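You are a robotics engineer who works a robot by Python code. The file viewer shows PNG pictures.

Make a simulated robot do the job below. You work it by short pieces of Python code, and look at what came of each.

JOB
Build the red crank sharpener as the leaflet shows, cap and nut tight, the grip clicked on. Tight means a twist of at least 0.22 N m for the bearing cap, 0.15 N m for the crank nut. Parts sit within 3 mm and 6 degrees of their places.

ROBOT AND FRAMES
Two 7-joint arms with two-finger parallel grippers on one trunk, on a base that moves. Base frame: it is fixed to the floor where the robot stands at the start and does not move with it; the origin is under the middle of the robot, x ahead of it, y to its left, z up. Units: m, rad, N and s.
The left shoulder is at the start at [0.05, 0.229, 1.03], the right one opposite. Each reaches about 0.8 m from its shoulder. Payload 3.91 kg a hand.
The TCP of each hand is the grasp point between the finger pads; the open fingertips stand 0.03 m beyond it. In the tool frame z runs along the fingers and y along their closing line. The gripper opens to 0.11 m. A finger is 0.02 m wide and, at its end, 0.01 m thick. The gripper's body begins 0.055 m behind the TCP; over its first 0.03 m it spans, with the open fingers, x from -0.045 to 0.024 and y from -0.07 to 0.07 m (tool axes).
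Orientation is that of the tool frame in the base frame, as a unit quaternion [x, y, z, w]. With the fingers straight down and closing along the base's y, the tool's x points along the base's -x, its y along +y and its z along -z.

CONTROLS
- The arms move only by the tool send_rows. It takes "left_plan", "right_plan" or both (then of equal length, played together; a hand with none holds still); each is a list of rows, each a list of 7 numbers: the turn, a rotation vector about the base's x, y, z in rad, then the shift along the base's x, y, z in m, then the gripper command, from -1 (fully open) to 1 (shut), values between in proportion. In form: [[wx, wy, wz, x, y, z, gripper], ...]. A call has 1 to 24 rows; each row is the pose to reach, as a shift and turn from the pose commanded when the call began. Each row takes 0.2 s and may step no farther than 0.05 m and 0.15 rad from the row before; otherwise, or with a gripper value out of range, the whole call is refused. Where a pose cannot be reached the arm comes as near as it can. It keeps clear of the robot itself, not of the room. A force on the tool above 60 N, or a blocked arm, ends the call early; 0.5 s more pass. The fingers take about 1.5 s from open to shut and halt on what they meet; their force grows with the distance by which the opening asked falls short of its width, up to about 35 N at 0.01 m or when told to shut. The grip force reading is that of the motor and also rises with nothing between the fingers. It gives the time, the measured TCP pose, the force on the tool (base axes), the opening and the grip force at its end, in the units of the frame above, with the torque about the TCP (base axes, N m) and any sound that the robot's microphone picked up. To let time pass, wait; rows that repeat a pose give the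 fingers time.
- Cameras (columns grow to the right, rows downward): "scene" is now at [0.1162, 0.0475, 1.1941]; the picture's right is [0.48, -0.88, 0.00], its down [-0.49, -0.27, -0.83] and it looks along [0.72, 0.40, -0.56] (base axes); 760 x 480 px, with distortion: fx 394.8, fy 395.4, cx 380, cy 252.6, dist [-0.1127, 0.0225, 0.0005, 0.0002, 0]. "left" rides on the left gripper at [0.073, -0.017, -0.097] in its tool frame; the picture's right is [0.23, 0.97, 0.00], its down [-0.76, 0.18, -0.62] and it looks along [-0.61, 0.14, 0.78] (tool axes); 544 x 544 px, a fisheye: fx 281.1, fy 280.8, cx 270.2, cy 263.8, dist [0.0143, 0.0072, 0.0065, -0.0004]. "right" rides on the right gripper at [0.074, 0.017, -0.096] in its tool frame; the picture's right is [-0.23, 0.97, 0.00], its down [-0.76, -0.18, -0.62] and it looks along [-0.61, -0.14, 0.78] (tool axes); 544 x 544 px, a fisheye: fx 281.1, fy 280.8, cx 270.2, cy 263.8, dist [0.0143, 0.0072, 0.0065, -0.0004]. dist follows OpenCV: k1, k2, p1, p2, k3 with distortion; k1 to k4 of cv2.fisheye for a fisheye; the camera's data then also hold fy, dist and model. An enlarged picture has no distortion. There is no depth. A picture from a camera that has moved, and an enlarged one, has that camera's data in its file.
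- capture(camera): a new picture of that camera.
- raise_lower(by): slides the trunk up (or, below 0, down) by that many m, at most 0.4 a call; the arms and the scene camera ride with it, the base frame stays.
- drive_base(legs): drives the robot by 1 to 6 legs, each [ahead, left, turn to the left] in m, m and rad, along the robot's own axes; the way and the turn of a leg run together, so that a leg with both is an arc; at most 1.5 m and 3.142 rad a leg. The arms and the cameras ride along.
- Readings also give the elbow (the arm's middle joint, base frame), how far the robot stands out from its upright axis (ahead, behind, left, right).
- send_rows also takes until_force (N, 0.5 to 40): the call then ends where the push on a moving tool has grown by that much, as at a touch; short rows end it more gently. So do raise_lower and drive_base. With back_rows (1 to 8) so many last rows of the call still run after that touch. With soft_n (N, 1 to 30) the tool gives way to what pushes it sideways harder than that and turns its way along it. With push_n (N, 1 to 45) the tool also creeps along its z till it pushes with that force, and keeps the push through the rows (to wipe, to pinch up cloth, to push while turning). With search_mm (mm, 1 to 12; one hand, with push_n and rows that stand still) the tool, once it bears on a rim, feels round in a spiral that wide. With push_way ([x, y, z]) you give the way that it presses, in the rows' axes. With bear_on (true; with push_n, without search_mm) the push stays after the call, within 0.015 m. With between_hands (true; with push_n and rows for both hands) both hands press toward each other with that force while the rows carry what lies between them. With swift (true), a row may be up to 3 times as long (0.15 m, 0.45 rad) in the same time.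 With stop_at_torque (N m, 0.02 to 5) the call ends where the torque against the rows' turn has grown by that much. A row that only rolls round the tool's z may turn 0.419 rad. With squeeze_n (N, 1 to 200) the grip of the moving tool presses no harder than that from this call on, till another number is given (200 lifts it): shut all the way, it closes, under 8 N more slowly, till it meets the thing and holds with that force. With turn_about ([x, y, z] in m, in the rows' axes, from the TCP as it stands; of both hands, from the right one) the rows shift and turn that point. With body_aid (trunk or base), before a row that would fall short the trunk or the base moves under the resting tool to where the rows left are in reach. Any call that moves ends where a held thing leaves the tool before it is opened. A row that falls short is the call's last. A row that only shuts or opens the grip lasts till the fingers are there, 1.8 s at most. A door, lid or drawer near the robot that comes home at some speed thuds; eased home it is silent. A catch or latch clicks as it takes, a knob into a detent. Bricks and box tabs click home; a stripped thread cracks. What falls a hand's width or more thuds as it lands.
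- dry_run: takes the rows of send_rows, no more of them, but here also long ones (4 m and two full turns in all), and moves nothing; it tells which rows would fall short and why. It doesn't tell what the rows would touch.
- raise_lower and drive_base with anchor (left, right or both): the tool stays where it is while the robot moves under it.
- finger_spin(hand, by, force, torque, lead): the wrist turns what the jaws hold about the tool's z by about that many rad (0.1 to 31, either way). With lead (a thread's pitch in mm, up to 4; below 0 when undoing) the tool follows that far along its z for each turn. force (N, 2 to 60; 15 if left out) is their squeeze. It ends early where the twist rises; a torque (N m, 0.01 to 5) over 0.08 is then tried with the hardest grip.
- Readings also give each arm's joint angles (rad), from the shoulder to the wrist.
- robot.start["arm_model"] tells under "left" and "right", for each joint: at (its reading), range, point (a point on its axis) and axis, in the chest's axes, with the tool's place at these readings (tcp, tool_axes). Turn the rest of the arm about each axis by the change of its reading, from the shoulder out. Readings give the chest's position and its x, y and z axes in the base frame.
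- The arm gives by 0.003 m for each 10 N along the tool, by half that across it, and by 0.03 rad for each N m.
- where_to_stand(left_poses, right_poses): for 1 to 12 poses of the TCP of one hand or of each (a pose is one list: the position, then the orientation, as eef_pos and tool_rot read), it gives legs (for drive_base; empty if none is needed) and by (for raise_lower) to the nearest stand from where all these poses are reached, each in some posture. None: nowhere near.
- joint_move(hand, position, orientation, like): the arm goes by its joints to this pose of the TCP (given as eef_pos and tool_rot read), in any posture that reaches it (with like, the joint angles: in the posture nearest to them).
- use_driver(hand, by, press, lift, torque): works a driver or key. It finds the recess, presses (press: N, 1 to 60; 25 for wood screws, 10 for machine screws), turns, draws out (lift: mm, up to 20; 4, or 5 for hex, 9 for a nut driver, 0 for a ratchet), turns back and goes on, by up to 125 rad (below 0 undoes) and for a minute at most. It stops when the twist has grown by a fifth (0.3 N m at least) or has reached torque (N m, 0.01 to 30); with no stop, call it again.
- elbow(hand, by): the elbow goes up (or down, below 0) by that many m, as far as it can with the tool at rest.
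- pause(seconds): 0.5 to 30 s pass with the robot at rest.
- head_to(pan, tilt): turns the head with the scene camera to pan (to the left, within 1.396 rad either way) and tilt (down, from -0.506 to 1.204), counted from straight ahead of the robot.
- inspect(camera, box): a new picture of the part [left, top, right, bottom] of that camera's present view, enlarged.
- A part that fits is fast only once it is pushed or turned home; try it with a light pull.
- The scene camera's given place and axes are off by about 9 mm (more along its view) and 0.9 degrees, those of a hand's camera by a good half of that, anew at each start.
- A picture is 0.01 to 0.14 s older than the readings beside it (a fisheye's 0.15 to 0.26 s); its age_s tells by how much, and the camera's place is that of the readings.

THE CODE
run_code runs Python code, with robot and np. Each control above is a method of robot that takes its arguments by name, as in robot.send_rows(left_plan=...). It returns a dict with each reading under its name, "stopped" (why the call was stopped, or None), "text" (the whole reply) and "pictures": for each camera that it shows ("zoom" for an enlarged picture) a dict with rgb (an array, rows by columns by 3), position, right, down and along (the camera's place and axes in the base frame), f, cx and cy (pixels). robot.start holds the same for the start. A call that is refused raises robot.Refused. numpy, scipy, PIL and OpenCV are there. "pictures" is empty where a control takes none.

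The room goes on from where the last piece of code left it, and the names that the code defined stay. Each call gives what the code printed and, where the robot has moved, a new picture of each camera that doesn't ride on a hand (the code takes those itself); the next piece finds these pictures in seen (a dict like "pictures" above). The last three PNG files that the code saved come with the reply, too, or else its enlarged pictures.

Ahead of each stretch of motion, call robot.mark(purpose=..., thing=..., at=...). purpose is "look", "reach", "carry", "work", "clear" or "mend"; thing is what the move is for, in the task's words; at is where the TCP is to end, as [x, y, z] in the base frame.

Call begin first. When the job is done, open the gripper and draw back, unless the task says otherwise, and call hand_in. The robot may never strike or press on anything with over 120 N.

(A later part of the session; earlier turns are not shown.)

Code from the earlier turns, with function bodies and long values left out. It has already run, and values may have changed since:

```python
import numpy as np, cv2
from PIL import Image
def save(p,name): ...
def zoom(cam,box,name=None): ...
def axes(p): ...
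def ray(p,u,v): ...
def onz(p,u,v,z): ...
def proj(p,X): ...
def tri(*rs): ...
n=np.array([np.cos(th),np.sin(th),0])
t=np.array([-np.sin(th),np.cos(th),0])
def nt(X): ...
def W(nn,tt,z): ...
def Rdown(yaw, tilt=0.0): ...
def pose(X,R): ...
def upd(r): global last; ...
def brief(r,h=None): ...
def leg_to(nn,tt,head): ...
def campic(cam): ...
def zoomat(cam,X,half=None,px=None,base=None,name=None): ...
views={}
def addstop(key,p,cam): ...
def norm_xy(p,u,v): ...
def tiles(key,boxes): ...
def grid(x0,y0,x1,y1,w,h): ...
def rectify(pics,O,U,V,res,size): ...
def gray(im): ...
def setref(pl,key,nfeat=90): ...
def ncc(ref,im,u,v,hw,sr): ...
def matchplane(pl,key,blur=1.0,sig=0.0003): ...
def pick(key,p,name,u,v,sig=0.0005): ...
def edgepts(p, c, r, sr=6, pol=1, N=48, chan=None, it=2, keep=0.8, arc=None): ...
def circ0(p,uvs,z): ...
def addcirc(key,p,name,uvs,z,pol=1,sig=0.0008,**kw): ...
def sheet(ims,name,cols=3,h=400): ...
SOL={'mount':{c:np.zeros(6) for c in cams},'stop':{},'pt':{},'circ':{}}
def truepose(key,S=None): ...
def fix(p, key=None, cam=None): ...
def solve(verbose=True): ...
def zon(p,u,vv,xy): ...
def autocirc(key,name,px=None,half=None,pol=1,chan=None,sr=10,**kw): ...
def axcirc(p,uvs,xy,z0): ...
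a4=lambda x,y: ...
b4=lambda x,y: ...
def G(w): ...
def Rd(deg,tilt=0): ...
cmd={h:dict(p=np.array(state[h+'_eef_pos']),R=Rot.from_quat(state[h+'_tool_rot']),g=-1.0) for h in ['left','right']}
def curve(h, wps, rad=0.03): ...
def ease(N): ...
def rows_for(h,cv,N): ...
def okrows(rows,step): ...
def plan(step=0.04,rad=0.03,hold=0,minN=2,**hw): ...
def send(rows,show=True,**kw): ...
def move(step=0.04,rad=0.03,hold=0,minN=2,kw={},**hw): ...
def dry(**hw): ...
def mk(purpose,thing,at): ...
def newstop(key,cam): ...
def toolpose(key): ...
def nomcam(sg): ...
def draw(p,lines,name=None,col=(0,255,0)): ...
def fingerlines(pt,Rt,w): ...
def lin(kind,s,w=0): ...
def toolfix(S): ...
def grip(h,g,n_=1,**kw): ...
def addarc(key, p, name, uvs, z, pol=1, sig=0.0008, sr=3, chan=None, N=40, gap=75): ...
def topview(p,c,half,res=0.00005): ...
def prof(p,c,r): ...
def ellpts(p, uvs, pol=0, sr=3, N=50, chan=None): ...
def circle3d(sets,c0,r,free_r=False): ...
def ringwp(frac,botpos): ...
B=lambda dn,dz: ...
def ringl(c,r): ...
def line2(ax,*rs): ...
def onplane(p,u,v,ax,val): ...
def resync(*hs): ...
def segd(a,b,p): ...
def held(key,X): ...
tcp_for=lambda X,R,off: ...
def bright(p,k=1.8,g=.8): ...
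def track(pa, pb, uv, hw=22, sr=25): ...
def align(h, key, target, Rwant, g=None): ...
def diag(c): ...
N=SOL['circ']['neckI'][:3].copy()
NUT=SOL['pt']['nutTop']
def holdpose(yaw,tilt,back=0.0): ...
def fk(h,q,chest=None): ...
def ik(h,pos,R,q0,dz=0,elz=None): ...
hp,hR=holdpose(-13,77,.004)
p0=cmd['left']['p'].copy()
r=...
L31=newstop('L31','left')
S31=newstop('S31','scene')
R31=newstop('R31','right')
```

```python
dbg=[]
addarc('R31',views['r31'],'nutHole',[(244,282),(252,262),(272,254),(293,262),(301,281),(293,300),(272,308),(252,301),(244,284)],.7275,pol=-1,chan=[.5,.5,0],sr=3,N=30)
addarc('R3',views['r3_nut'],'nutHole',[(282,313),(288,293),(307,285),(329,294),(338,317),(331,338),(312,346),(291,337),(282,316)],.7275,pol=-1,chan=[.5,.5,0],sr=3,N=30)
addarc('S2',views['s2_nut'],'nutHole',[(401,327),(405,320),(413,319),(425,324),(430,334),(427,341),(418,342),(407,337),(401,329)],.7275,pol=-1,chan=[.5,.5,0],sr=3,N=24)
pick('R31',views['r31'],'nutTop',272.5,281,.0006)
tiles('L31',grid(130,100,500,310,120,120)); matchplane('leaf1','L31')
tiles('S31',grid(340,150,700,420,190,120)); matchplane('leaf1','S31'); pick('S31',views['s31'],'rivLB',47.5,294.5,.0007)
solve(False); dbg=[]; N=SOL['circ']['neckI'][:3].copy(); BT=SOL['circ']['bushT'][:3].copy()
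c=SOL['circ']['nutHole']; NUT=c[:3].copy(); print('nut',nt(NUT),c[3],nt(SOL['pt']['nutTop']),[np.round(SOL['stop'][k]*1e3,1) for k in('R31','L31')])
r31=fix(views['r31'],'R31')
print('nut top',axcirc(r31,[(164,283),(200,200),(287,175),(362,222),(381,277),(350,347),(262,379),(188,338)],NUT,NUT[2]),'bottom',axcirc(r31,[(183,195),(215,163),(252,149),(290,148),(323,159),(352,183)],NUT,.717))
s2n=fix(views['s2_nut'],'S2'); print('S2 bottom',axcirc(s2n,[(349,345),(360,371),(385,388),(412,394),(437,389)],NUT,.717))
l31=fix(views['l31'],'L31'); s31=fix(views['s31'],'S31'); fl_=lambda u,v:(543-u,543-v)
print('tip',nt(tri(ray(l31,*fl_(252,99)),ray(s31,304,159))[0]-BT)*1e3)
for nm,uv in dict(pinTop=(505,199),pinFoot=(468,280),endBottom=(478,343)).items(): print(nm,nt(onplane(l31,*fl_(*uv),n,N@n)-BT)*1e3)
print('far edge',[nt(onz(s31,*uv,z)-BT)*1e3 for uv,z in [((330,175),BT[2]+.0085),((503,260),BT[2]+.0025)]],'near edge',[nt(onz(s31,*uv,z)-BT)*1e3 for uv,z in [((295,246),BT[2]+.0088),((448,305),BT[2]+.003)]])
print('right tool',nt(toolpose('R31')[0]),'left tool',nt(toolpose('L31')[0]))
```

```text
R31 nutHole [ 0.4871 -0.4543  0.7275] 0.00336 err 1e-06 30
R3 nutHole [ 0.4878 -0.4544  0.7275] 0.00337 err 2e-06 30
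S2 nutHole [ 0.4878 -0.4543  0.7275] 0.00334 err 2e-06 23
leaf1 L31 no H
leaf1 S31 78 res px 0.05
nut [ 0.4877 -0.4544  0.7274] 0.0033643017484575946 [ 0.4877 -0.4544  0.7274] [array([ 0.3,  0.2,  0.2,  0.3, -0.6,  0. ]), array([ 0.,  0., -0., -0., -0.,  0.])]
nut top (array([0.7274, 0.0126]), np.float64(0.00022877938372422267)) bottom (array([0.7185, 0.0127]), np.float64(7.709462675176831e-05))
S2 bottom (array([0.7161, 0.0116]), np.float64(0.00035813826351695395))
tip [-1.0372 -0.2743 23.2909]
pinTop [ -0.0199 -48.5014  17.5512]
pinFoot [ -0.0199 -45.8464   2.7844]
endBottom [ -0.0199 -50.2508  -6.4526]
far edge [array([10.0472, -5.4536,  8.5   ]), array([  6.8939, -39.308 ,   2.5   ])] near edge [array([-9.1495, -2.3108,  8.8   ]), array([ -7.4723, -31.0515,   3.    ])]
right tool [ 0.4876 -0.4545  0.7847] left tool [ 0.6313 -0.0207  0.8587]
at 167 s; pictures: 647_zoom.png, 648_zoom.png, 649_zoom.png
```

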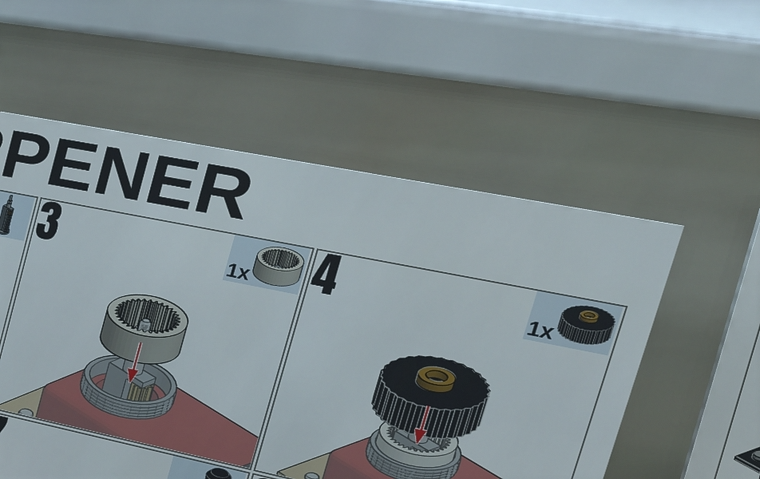

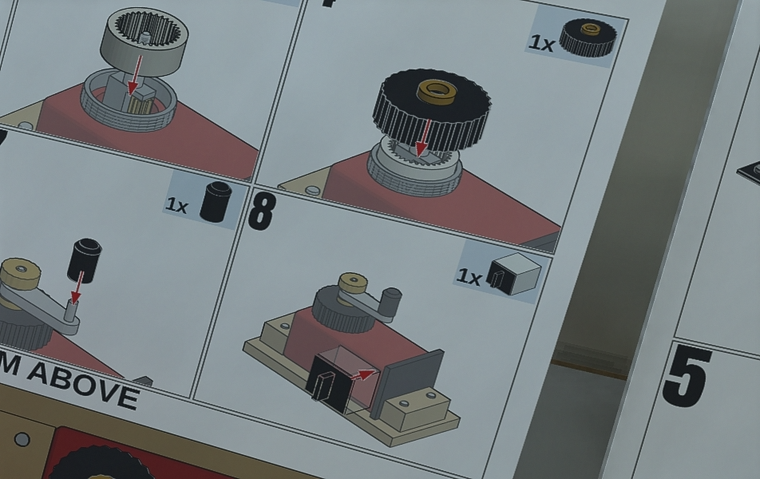

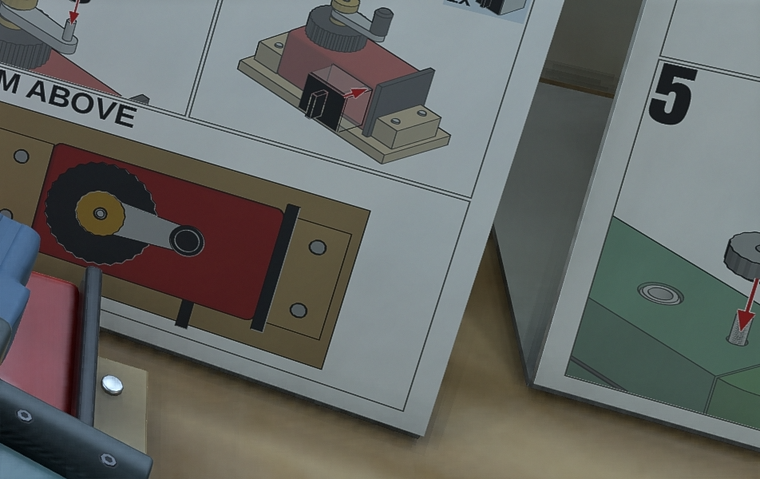

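```python
mk('reach','crank',hp)
r=upd(robot.elbow(hand='left',by=0.09)); brief(r,'left'); print(nt(np.array(r['left_elbow'])))
if r['left_elbow'][2]>0.90:
    hp,hR=holdpose(-13,77,.002); hp=hp+[0,0,-.001]
    gpn=np.array([NUT[0],NUT[1],NUT[2]-.0065+.03])
    mk('reach','crank nut',gpn)
    r=move(left=[align('left','L31',hp,hR,G(.002))],right=[align('right','R31',gpn,Rd(0),G(.037))],step=0.012)
    print('elbows',nt(np.array(r['left_elbow'])),nt(np.array(r['right_elbow'])))
    r=grip('right',1.0)
    L32=newstop('L32','left'); R32=newstop('R32','right')
    views['r32']=zoomat('right',NUT,half=.025,base=fix(R32,'R32'),name='a.png')
    views['l32']=zoomat('left',N+[0,0,.022]-t*.025,half=.045,base=fix(L32,'L32')); Image.fromarray(bright(views['l32'],1.6)[::-1,::-1]).save('b.png')
    views['s32']=zoomat('scene',N+[0,0,.02]-t*.025,half=.045,base=fix(S31,'S31'),name='c.png')
```

```text
stopped: None clock 168.4
left pos [0.5034, 0.3815, 0.8574] nt [ 0.6313 -0.0217  0.8574] rot [-0.174, 0.762, 0.142, 0.608] F [0.0, -0.3, 0.0] M [0.03, -0.01, 0.0] w 0.0 gf 27.5 q [1.239, 0.524, -1.909, 2.436, -0.293, -1.955, 1.756] elb [0.3101, 0.5969, 0.9392]
[0.6172 0.2674 0.9392]
left err mm (nt) [-0.7  0.4 -0.8] rot err mrad [ 3.2 -3.6 -2.4]
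right err mm (nt) [ 0.7 -0.6  0.8] rot err mrad [ 0.9 -1.1 -0.3]
stopped: None clock 170.2
left pos [0.5065, 0.3836, 0.8175] nt [ 0.635  -0.022   0.8175] rot [-0.177, 0.763, 0.14, 0.606] F [0.0, 0.2, -0.1] M [-0.01, -0.02, -0.04] w 0.0 gf 27.1 q [1.173, 0.524, -1.979, 2.34, -0.379, -1.894, 1.824] elb [0.3025, 0.594, 0.9215]
stopped: None clock 170.2
right pos [0.6663, -0.0447, 0.7519] nt [ 0.4887 -0.4551  0.7519] rot [-0.335, 0.942, 0.0, -0.004] F [0.4, 0.5, -0.5] M [0.04, -0.02, 0.03] w 0.0374 gf 0.1 q [1.255, 1.426, -1.56, 2.08, -1.756, 1.337, -2.693] elb [0.5245, -0.301, 1.0156]
TEXT ["left joints allow a turn about the tool's z of: [5.76, -2.094]", "right joints allow a turn about the tool's z of: [5.585, -0.175]"]
elbows [0.6095 0.2699 0.9215] [ 0.217  -0.5645  1.0156]
right err mm (nt) [ 0.5 -0.3  0.7] rot err mrad [ 0.9 -1.1 -0.3]
stopped: None clock 171.0
right pos [0.6662, -0.0446, 0.752] nt [ 0.4887 -0.455   0.752 ] rot [-0.335, 0.942, 0.0, -0.004] F [0.4, 0.0, -0.7] M [0.02, 0.04, 0.03] w 0.0237 gf 35.1 q [1.257, 1.426, -1.56, 2.08, -1.756, 1.337, -2.693] elb [0.5245, -0.301, 1.0156]
TEXT ["right joints allow a turn about the tool's z of: [5.585, -0.175]"]
at 171 s; pictures: scene, a.png, b.png, c.png
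```

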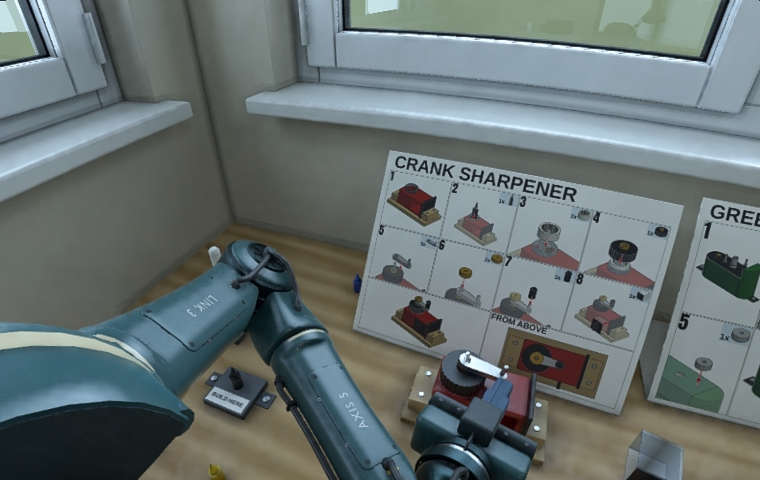

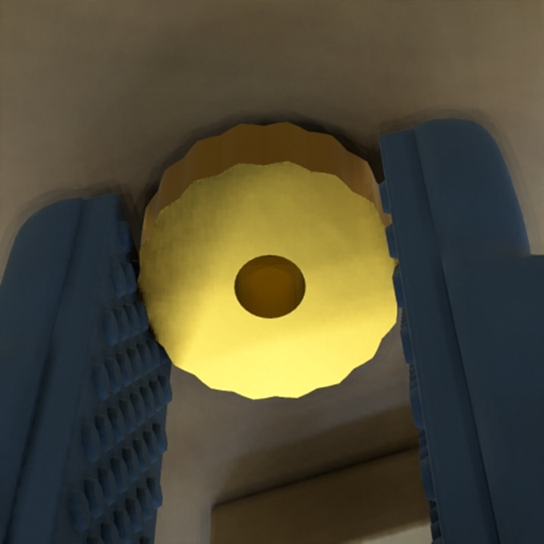

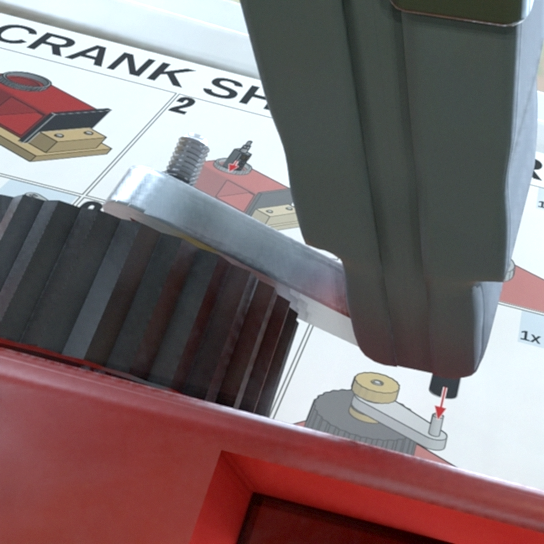

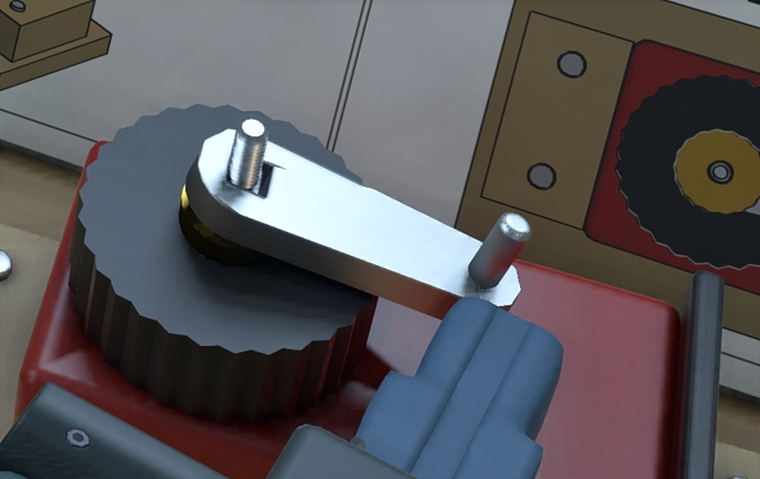

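```python
r32=fix(views['r32'],'R32')
e=ellpts(r32,[(235,287),(244,265),(270,255),(296,265),(305,286),(296,308),(270,318),(244,309),(235,289)],pol=-1,chan=[.5,.5,0],N=40)
c_,r_=circ0(r32,e,NUT[2]); print(nt(c_),r_); nutT=held('R32',c_); print(nutT*1e3)
x=circle3d([(r32,e,0,None)],NUT,.003364); print(held('R32',x[:3])*1e3)
TIP=BT+W(-.0006,-.0004,.0229)
Rp=Rd(45); hv=tcp_for(TIP+[0,0,.0095+.003],Rp,nutT); print(nt(hv))
p0=cmd['right']['p'].copy()
wps=[(p0+[0,0,.09],Rd(0)),(W(.66,-.20,.905),Rd(25)),(hv+[0,0,.022],Rp),(hv,Rp)]
dry(right=wps+[(hv-[0,0,.018],Rd(y)) for y in (45,0,-45,-90,-135,-180,-225,-260)])
```

```text
[ 0.4881 -0.4549  0.7274] 0.003418102832947539
[-0.7052 -0.2046 25.1212]
centre-neck mm [-189.88 -477.17  -67.02] axis leans to (n,t) deg [0.17 0.18] r 0.00336 res 5e-06
[ 0.3606  0.0337 23.1424]
[0.6757 0.0218 0.874 ]
right hand would fall short: row 10, 11, 12 (row 10: joint 7 at its end (1 is at the shoulder); short by 0.0 m and 2.112 rad; another posture of the arm reaches the last pose; with body_aid the robot looks for a place from which the rows are in reach)
at 171 s; pictures: scene
```

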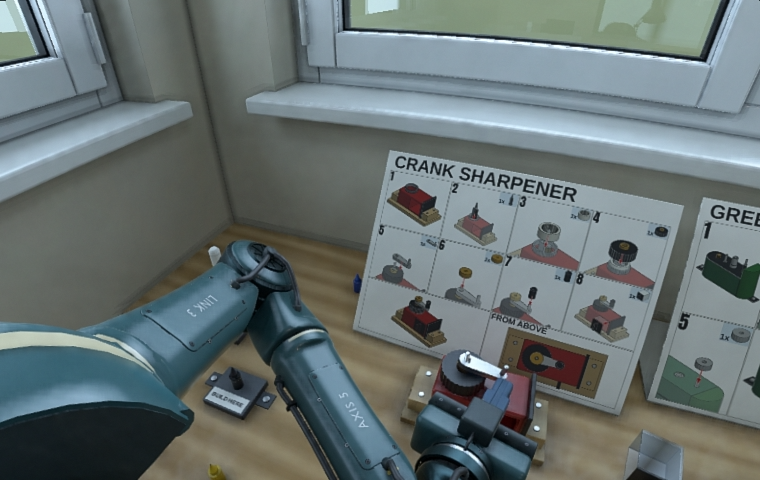

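```python
mk('carry','crank nut',hv-[0,0,.006])
r=move(right=wps,rad=0.03,step=0.04,hold=2)
L33=newstop('L33','left'); S33=newstop('S33','scene'); R33=newstop('R33','right')
views['r33']=zoomat('right',N+[0,0,.036],half=.035,base=fix(R33,'R33'),name='a.png')
views['l33']=zoomat('left',N+[0,0,.038],px=45,base=fix(L33,'L33')); Image.fromarray(bright(views['l33'],1.3)[::-1,::-1]).save('b.png')
views['s33']=zoomat('scene',N+[0,0,.035]-t*.01,half=.04,base=fix(S33,'S33'),name='c.png')
```

```text
right err mm (nt) [ 0.5  1.  -1.3] rot err mrad [-2.1  1.9 -2.2]
stopped: None clock 175.3
right pos [0.5101, 0.4444, 0.8727] nt [0.6761 0.0229 0.8727] rot [-0.669, 0.743, -0.001, -0.001] F [-0.4, -0.3, -0.1] M [0.01, -0.01, -0.02] w 0.0237 gf 35.0 q [1.602, -0.197, -1.511, 1.192, -1.562, 1.634, -2.763] elb [0.5718, 0.1525, 1.0423]
TEXT ["right joints allow a turn about the tool's z of: [5.76, -0.175]"]
at 175 s; pictures: scene, a.png, b.png, c.png
```

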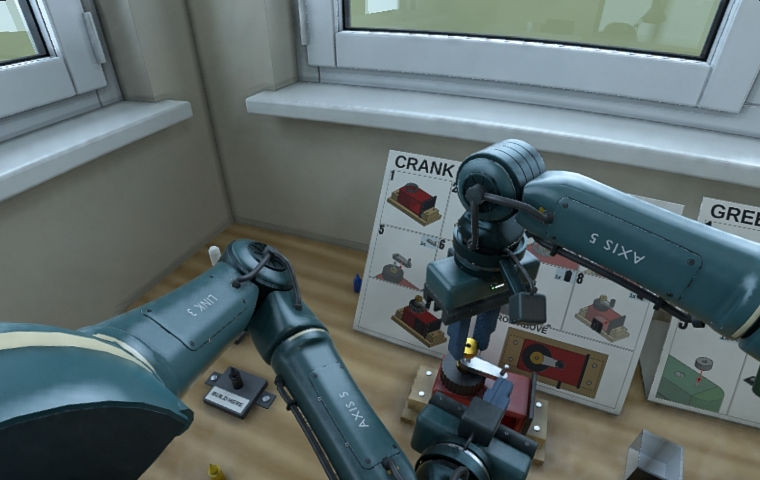

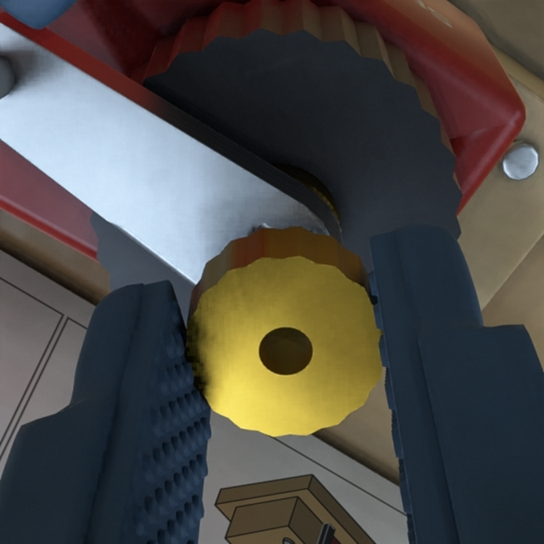

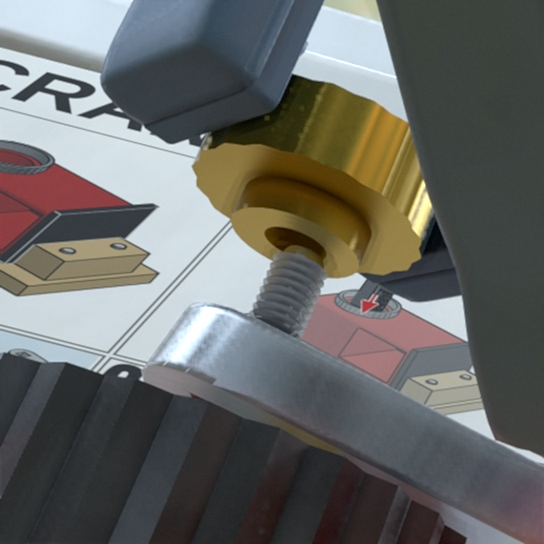

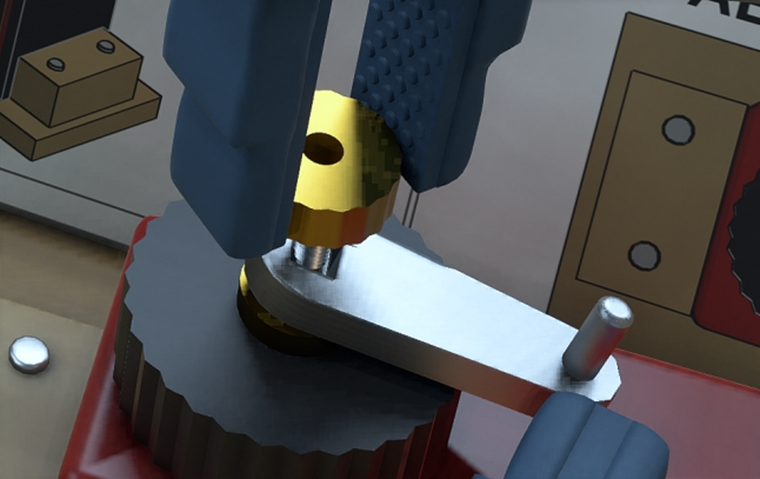

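```python
dbg=[]
tiles('S33',grid(340,150,700,420,190,120)); matchplane('leaf1','S33'); pick('S33',views['s33'],'rivLB',29,354.5,.0007)
tiles('R33',grid(0,130,330,340,140,140)); matchplane('leaf1','R33'); pick('R33',views['r33'],'rivLB',521,160.5,.001)
tiles('L33',grid(130,60,544,310,120,120)); matchplane('leaf1','L33',blur=1.5)
zt=cmd['right']['p'][2]-.025
addarc('R33',views['r33'],'nut33',[(259,351),(267,334),(286,327),(305,334),(313,350),(305,368),(286,375),(267,368),(259,353)],zt,pol=-1,chan=[.5,.5,0],sr=3,N=30)
addarc('S33',views['s33'],'nut33',[(304,140),(312,134),(324,132),(338,138),(344,149),(338,161),(324,165),(310,161),(303,154)],zt,pol=-1,chan=[.5,.5,0],sr=3,N=24)
solve(False); dbg=[]; N=SOL['circ']['neckI'][:3].copy(); BT=SOL['circ']['bushT'][:3].copy()
c=SOL['circ']['nut33']; print('nut top',nt(c[:3]-BT)*1e3,c[3],'in hand',held('R33',c[:3])*1e3,[np.round(SOL['stop'][k]*1e3,1) for k in('R33','L33','S33')])
pt,Rt=toolpose('R33'); print('by hand',nt(pt+Rt@nutT-BT)*1e3,'tool z',nt(Rt[:,2]))
l33=fix(views['l33'],'L33')
e=ellpts(l33,[fl_(*q) for q in [(266,262),(240,238),(231,218),(250,208),(290,213),(330,232),(357,258),(352,275),(330,279)]],pol=0,sr=3)
for z in (c[2]-.012,c[2]-.0115,c[2]-.0125):
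    cc,rr_=circ0(l33,e,z); print('boss',nt(cc-BT)*1e3,rr_)
print('thread',[nt(onplane(l33,*fl_(*q),n,BT@n-.0005)-BT)*1e3 for q in [(275,256),(326,268),(254,313),(305,328)]])
s32=fix(views['s32'],'S31'); l32=fix(views['l32'],'L32')
print('tip',nt(tri(ray(fix(views['s31'],'S31'),304,159),ray(l33,*fl_(303,255)))[0]-BT)*1e3, nt(onz(fix(views['s31'],'S31'),304,159,BT[2]+.0229)-BT)*1e3)
im=views['l33']['rgb'][::-1,::-1][170:350,200:400]; Image.fromarray(cv2.resize((np.clip(im/255*1.8,0,1)**.8*255).astype(np.uint8),None,fx=5,fy=5,interpolation=cv2.INTER_CUBIC)).save('a.png')
```

```text
leaf1 S33 37 res px 0.07
leaf1 R33 17 res px 0.88
leaf1 L33 no H
R33 nut33 [0.6764 0.0241 0.8487] 0.00337 err 1e-06 30
S33 nut33 [0.6764 0.0235 0.8487] 0.00335 err 8e-06 20
nut top [-1.5671  0.7507 36.2329] 0.0033618080600725177 in hand [ 0.2486  0.0138 23.3827] [array([-0.2, -0.9,  0.6, -0.3,  0. ,  0.4]), array([-0.,  0.,  0., -0., -0., -0.]), array([ 0. , -0.2, -0.1,  0.2, -0.2,  0.2])]
by hand [-0.737   1.2648 34.4932] tool z [-0.0003 -0.0018 -1.    ]
boss [-1.5258  0.8207 24.2329] 0.006995594350307419
boss [-0.4474  1.149  24.7329] 0.0070465476656235235
boss [-2.6042  0.4924 23.7329] 0.006944641034924236
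thread [array([-0.5   ,  2.6192, 22.6164]), array([-0.5   , -2.9183, 22.8919]), array([-0.5   ,  2.2836, 15.5559]), array([-0.5   , -3.2756, 15.4749])]
tip [-1.0695 -0.4048 23.3862] [-0.5936 -0.5165 22.9   ]
at 175 s; pictures: a.png
```

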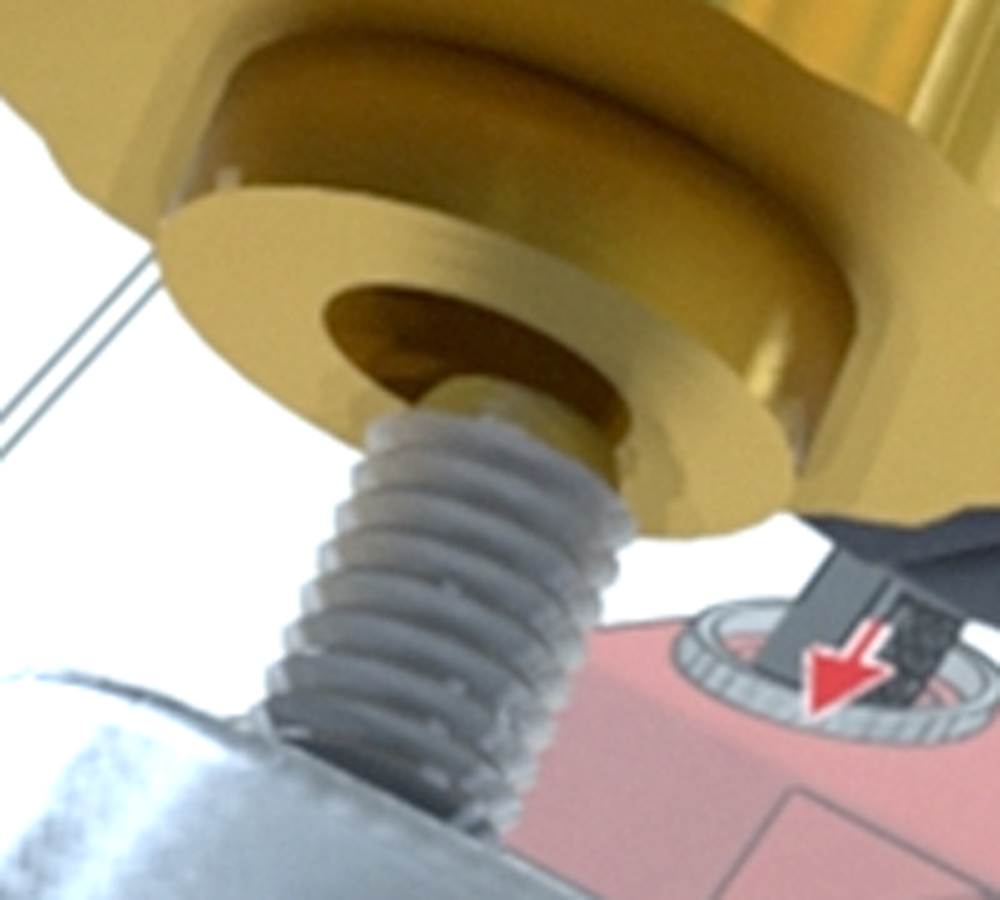

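```python
d=W(.0009,-.00125,0)
rows=[[0,0,0,*map(float,d+[0,0,z]),1.0] for z in [0,0,-.001,-.002,-.003,-.004,-.005,-.006,-.007,-.008,-.009,-.010]]
r=send({'right':rows},until_force=3)
R34=newstop('R34','right')
views['r34']=zoomat('right',N+[0,0,.036],half=.035,base=fix(R34,'R34'),name='a.png')
views['l34']=zoomat('left',N+[0,0,.038],px=45,base=fix(L33,'L33')); Image.fromarray(bright(views['l34'],1.3)[::-1,::-1]).save('b.png')
views['s34']=zoomat('scene',N+[0,0,.035]-t*.01,half=.04,base=fix(S33,'S33'),name='c.png')
```

```text
right err mm (nt) [0.5 0.6 0.1] rot err mrad [-2.1  1.9 -2.2]
stopped: None clock 178.0
right pos [0.5118, 0.444, 0.8638] nt [0.6772 0.0215 0.8638] rot [-0.669, 0.743, -0.001, -0.001] F [0.4, 1.7, -1.8] M [0.07, 0.02, 0.0] w 0.0237 gf 34.9 q [1.585, -0.194, -1.525, 1.194, -1.573, 1.618, -2.766] elb [0.57, 0.152, 1.0397]
TEXT ["right joints allow a turn about the tool's z of: [5.76, -0.175]"]
at 178 s; pictures: scene, a.png, b.png, c.png
```

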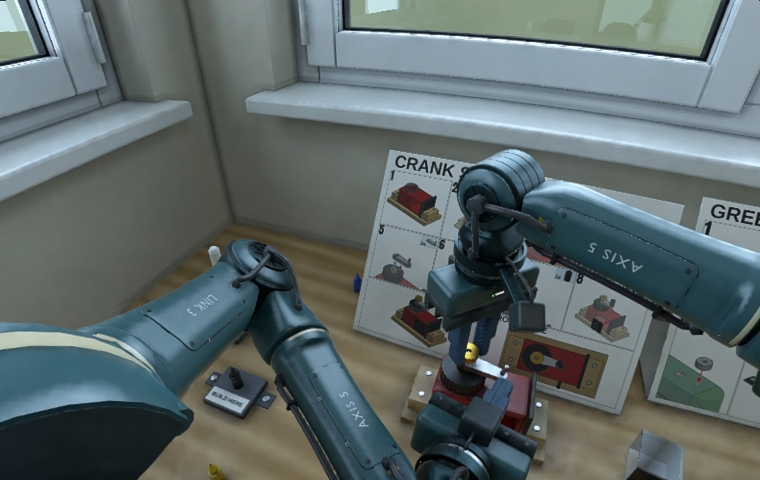

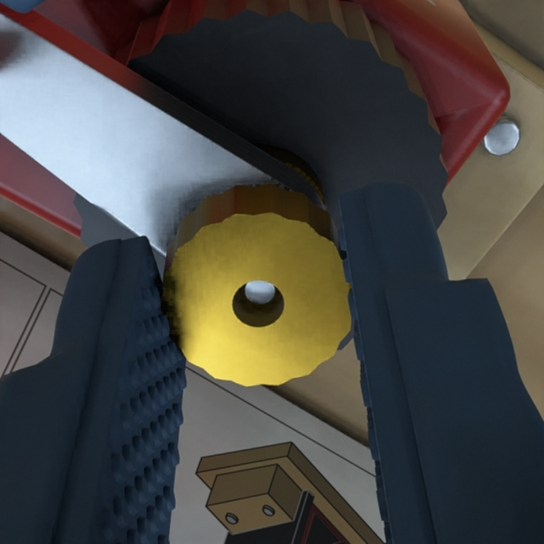

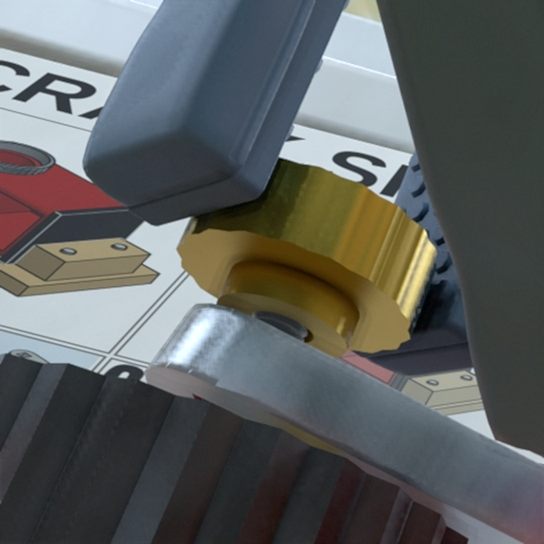

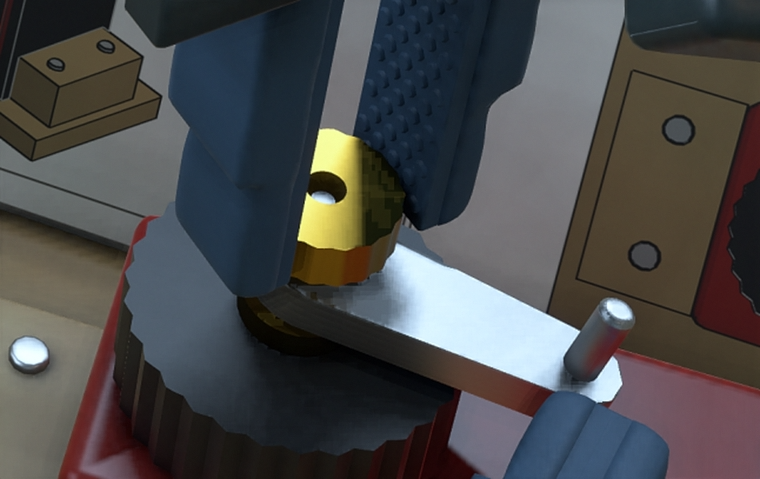

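```python
rows=[[0,0,0,0,0,float(z),1.0] for z in -np.arange(1,9)*.001]
r=send({'right':rows},until_force=4)
R35=newstop('R35','right')
views['r35']=zoomat('right',N+[0,0,.036],half=.035,base=fix(R35,'R35'),name='a.png')
views['l35']=zoomat('left',N+[0,0,.03]-t*.015,half=.036,base=fix(L33,'L33')); Image.fromarray(bright(views['l35'],1.3)[::-1,::-1]).save('b.png')
views['s35']=zoomat('scene',N+[0,0,.035]-t*.01,half=.04,base=fix(S33,'S33'),name='c.png')
```

```text
right err mm (nt) [0.6 0.6 8.1] rot err mrad [-2.1  1.9 -2.2]
stopped: stopped in row 4 (right hand): the force on the tool changed by as much as was asked; the commanded pose now lies on the row's line, as far along as the tool got clock 179.2
right pos [0.5119, 0.4442, 0.8638] nt [0.6774 0.0216 0.8638] rot [-0.669, 0.743, -0.001, -0.001] F [-0.8, 0.0, 0.0] M [-0.02, 0.02, 0.01] w 0.0237 gf 35.6 q [1.585, -0.194, -1.525, 1.192, -1.571, 1.618, -2.766] elb [0.57, 0.152, 1.0397]
TEXT ["right joints allow a turn about the tool's z of: [5.76, -0.175]", "stopped in row 4 (right hand): the force on the tool changed by as much as was asked; the commanded pose now lies on the row's line, as far along as the tool got"]
at 179 s; pictures: scene, a.png, b.png, c.png
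```

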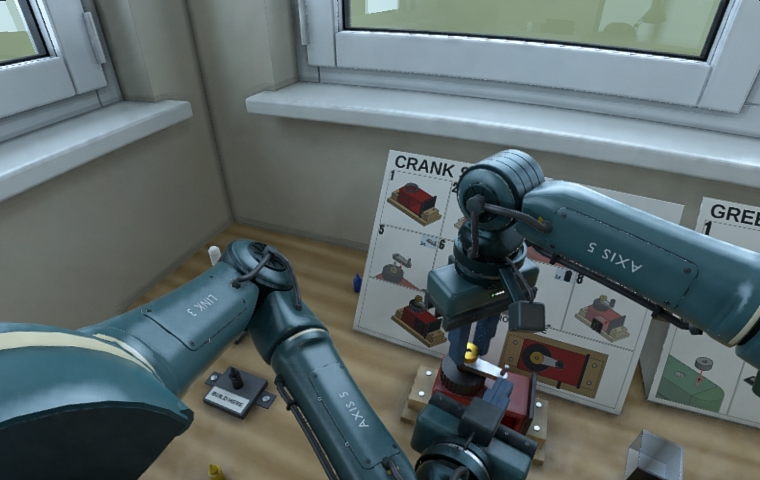

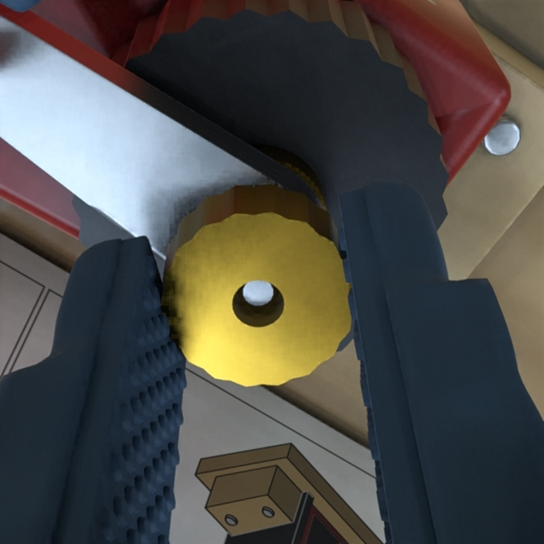

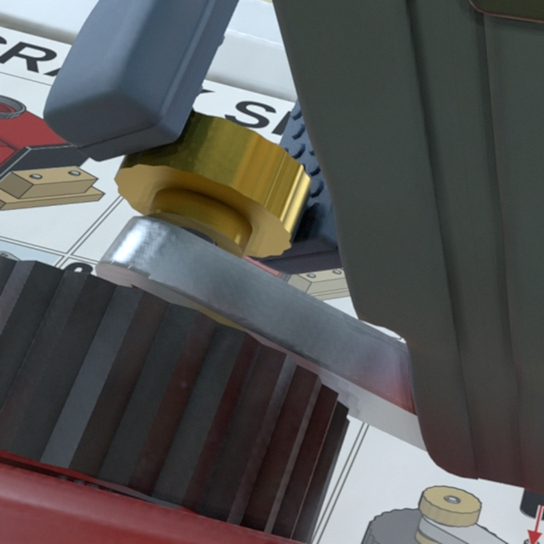

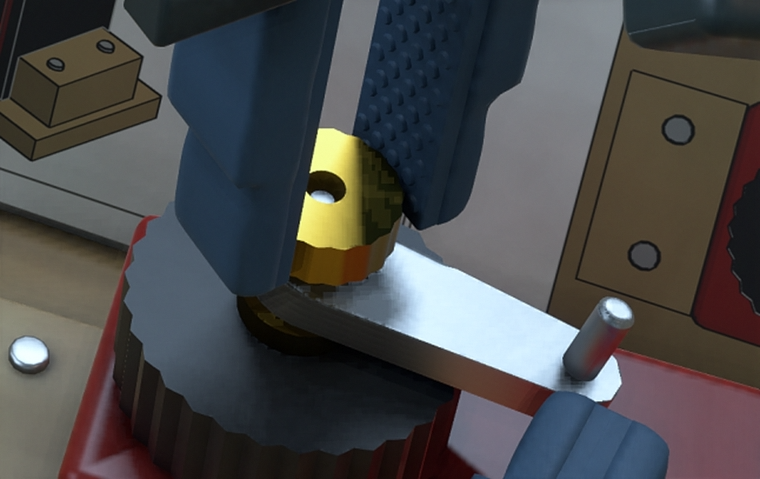

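```python
mk('work','crank nut',cmd['right']['p']-[0,0,.006])
zt_=cmd['right']['R'].apply([0,0,1])
angs=[0,0,0,.15,.45]+list(.45+.38*np.arange(1,13))+[5.3,5.45]
rows=[[*map(float,zt_*a_),0,0,0,1.0] for a_ in angs]
r=upd(robot.send_rows(right_plan=rows,push_n=3,stop_at_torque=0.12)); brief(r); print(r['text']); resync('right')
R36=newstop('R36','right')
views['r36']=zoomat('right',N+[0,0,.03],half=.035,base=fix(R36,'R36'),name='a.png')
views['l36']=zoomat('left',N+[0,0,.03]-t*.015,half=.036,base=fix(L33,'L33')); Image.fromarray(bright(views['l36'],1.3)[::-1,::-1]).save('b.png')
views['s36']=zoomat('scene',N+[0,0,.035]-t*.01,half=.04,base=fix(S33,'S33'),name='c.png')
```

```text
stopped: None clock 183.6
left pos [0.5063, 0.3835, 0.8178] nt [ 0.6348 -0.022   0.8178] rot [-0.177, 0.763, 0.14, 0.606] F [-0.9, -0.6, -0.3] M [-0.02, 0.03, -0.02] w 0.0 gf 27.3 q [1.176, 0.524, -1.981, 2.342, -0.375, -1.895, 1.826] elb [0.3025, 0.5943, 0.9246]
right pos [0.5107, 0.4431, 0.863] nt [0.6758 0.0215 0.863 ] rot [0.913, -0.409, 0.001, -0.002] F [1.4, 0.9, 2.9] M [0.0, 0.01, 0.02] w 0.0237 gf 34.6 q [1.618, -0.19, -1.573, 1.203, -1.527, 1.576, 2.688] elb [0.5734, 0.1479, 1.0492]
clock: 183.6
left_eef_pos: [0.5063, 0.3835, 0.8178]
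left_tool_rot: [-0.177, 0.763, 0.14, 0.606]
left_ft_force: [-0.9, -0.6, -0.3]
left_moment: [-0.02, 0.03, -0.02]
left_gripper_width: 0.0
left_gripper_force: 27.3
left_joint angles: [1.176, 0.524, -1.981, 2.342, -0.375, -1.895, 1.826]
left_elbow: [0.3025, 0.5943, 0.9246]
right_eef_pos: [0.5107, 0.4431, 0.863]
right_tool_rot: [0.913, -0.409, 0.001, -0.002]
right_ft_force: [1.4, 0.9, 2.9]
right_moment: [0.0, 0.01, 0.02]
right_gripper_width: 0.0237
right_gripper_force: 34.6
right_joint angles: [1.618, -0.19, -1.573, 1.203, -1.527, 1.576, 2.688]
right_elbow: [0.5734, 0.1479, 1.0492]
right joints allow a turn about the tool's z of: [0.349, -5.585]
trunk travel left (down, up): [-0.255, 0.248]
robot x, y, heading: [0.1901, 0.1321, 0.454]
stands out: [0.484, 0.295, 0.434, 0.295]
chest position: [0.1918, 0.1317, 1.0345]
chest axes: [[0.8985, 0.4389, 0.0002], [-0.4389, 0.8985, 0.0], [-0.0001, -0.0001, 1.0]]
head pan, tilt: [0.599, 0.621]
at 184 s; pictures: scene, a.png, b.png, c.png
```

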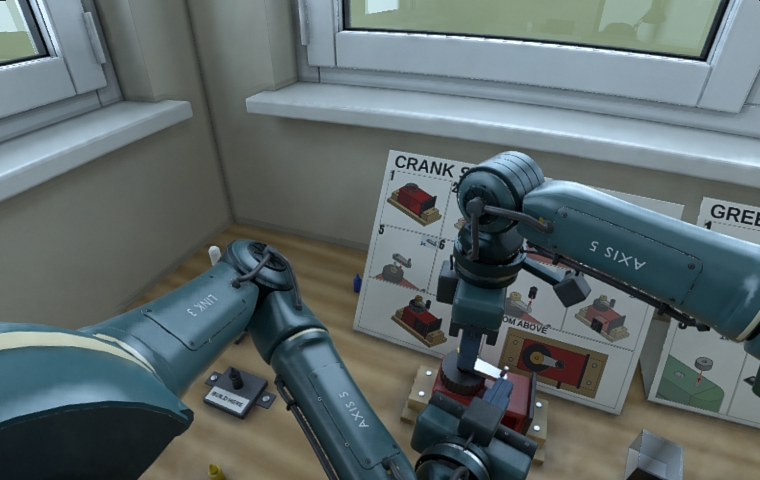

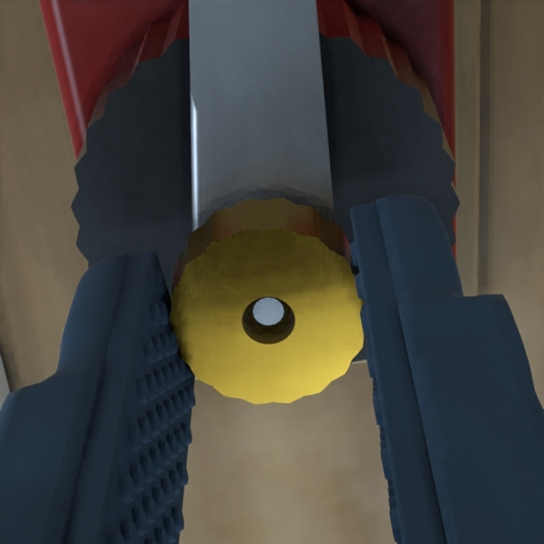

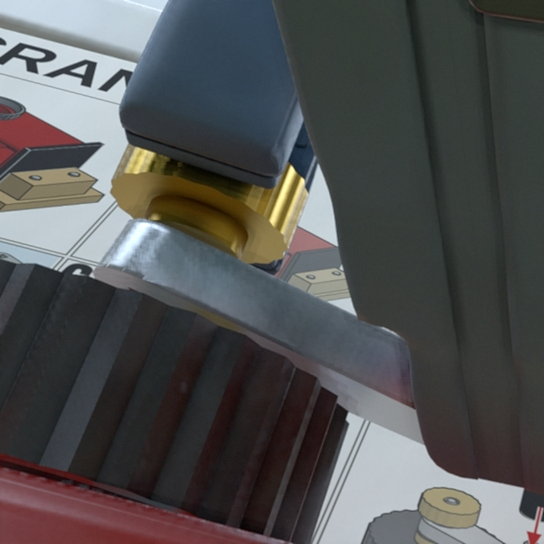

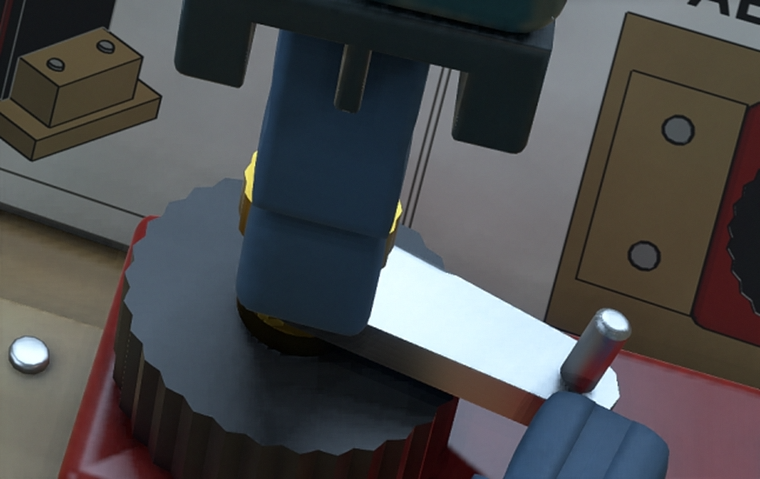

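```python
s36=fix(views['s36'],'S33'); r36=fix(views['r36'],'R36')
print('pin now',nt(onz(s36,614,323,BT[2]+.0176)-BT)*1e3,'before',nt(onz(fix(views['s35'],'S33'),615,311,BT[2]+.0176)-BT)*1e3)
r=upd(robot.finger_spin(hand='right',by=14,force=15,torque=0.22,lead=1.0)); brief(r); print(r['text'].split('head pan')[1]); resync('right')
R37=newstop('R37','right')
views['r37']=zoomat('right',N+[0,0,.03],half=.035,base=fix(R37,'R37'),name='a.png')
views['l37']=zoomat('left',N+[0,0,.03]-t*.015,half=.036,base=fix(L33,'L33')); Image.fromarray(bright(views['l37'],1.3)[::-1,::-1]).save('b.png')
views['s37']=zoomat('scene',N+[0,0,.035]-t*.01,half=.04,base=fix(S33,'S33'),name='c.png')
```

```text
pin now [ -3.6389 -48.6621  17.6   ] before [ -1.1923 -48.5618  17.6   ]
stopped: None clock 237.8
left pos [0.5064, 0.3835, 0.8177] nt [ 0.6348 -0.022   0.8177] rot [-0.177, 0.763, 0.14, 0.605] F [0.2, -1.1, -1.1] M [0.0, 0.03, -0.01] w 0.0 gf 27.3 q [1.176, 0.524, -1.981, 2.342, -0.374, -1.895, 1.826] elb [0.3025, 0.5943, 0.9246]
right pos [0.5118, 0.444, 0.8595] nt [0.6772 0.0215 0.8595] rot [0.909, 0.417, -0.003, -0.002] F [0.2, 0.4, 0.4] M [0.0, -0.03, 0.0] w 0.0381 gf 0.0 q [1.648, -0.192, -1.62, 1.19, -1.473, 1.538, 0.974] elb [0.5736, 0.151, 1.0588]
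, tilt: [0.599, 0.621]
fingers rolled: 13.998
strokes: 6
at 238 s; pictures: scene, a.png, b.png, c.png
```

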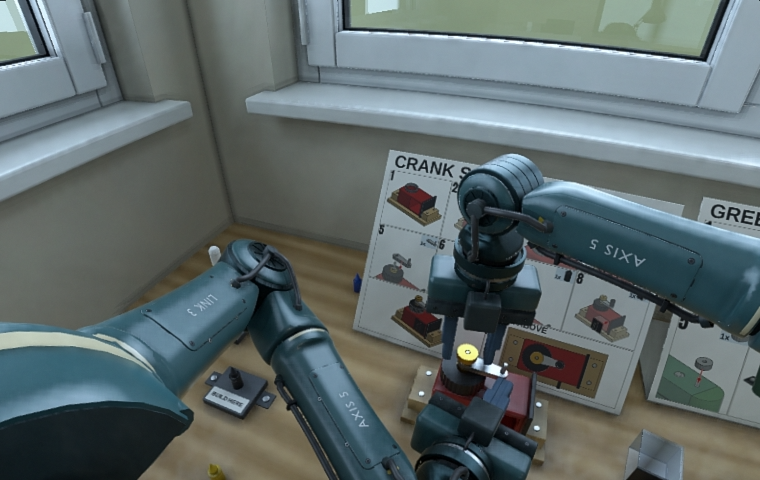

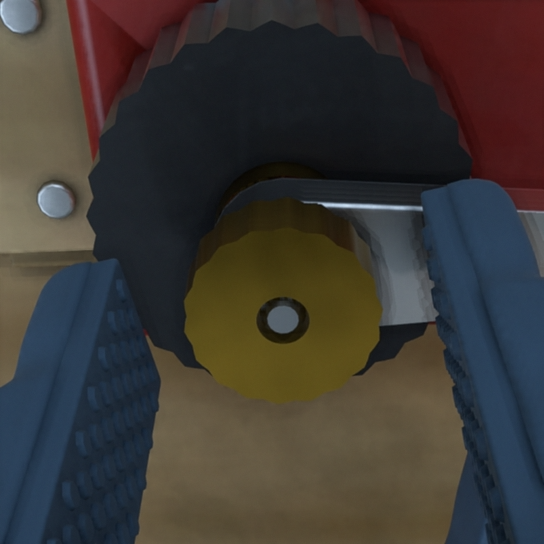

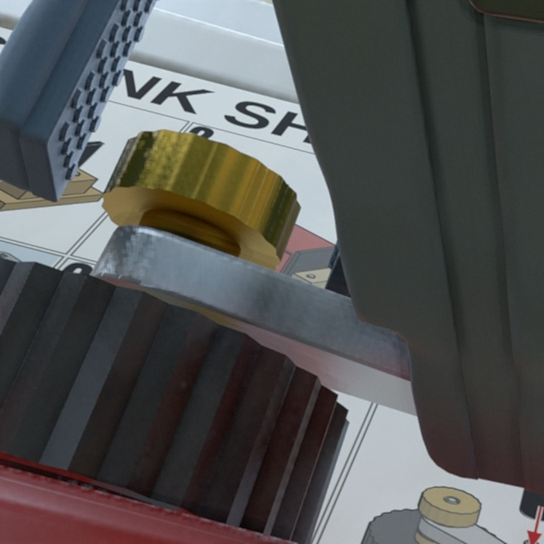

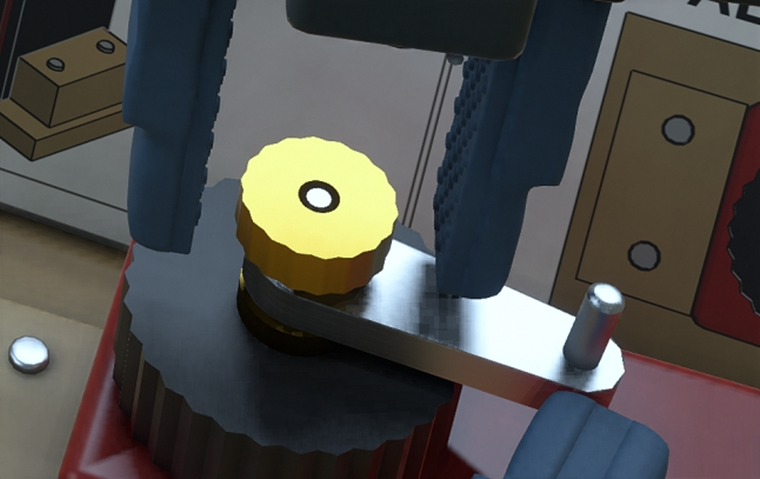

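```python
r=upd(robot.finger_spin(hand='right',by=24,force=15,torque=0.22,lead=1.0)); brief(r); print(r['text'].split('head pan')[1]); resync('right')
R38=newstop('R38','right')
views['r38']=zoomat('right',N+[0,0,.03],half=.035,base=fix(R38,'R38'),name='a.png')
views['l38']=zoomat('left',N+[0,0,.03]-t*.015,half=.036,base=fix(L33,'L33')); Image.fromarray(bright(views['l38'],1.3)[::-1,::-1]).save('b.png')
views['s38']=zoomat('scene',N+[0,0,.035]-t*.01,half=.04,base=fix(S33,'S33'),name='c.png')
```

```text
stopped: the twist at the wrist rose to the torque asked for clock 274.2
left pos [0.5064, 0.3836, 0.8177] nt [ 0.6349 -0.022   0.8177] rot [-0.178, 0.763, 0.14, 0.605] F [0.6, -0.7, 0.4] M [0.01, 0.03, -0.02] w 0.0 gf 26.7 q [1.176, 0.524, -1.981, 2.342, -0.374, -1.895, 1.826] elb [0.3025, 0.5943, 0.9246]
right pos [0.5108, 0.445, 0.8578] nt [0.6771 0.0229 0.8578] rot [1.0, 0.007, -0.003, -0.004] F [0.0, -0.1, -0.3] M [0.02, -0.01, -0.02] w 0.0382 gf 0.1 q [1.672, -0.19, -1.656, 1.199, -1.438, 1.501, 1.82] elb [0.5722, 0.1486, 1.0612]
, tilt: [0.599, 0.621]
fingers rolled: 7.069
strokes: 5
stopped: the twist at the wrist rose to the torque asked for
at 274 s; pictures: scene, a.png, b.png, c.png
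```

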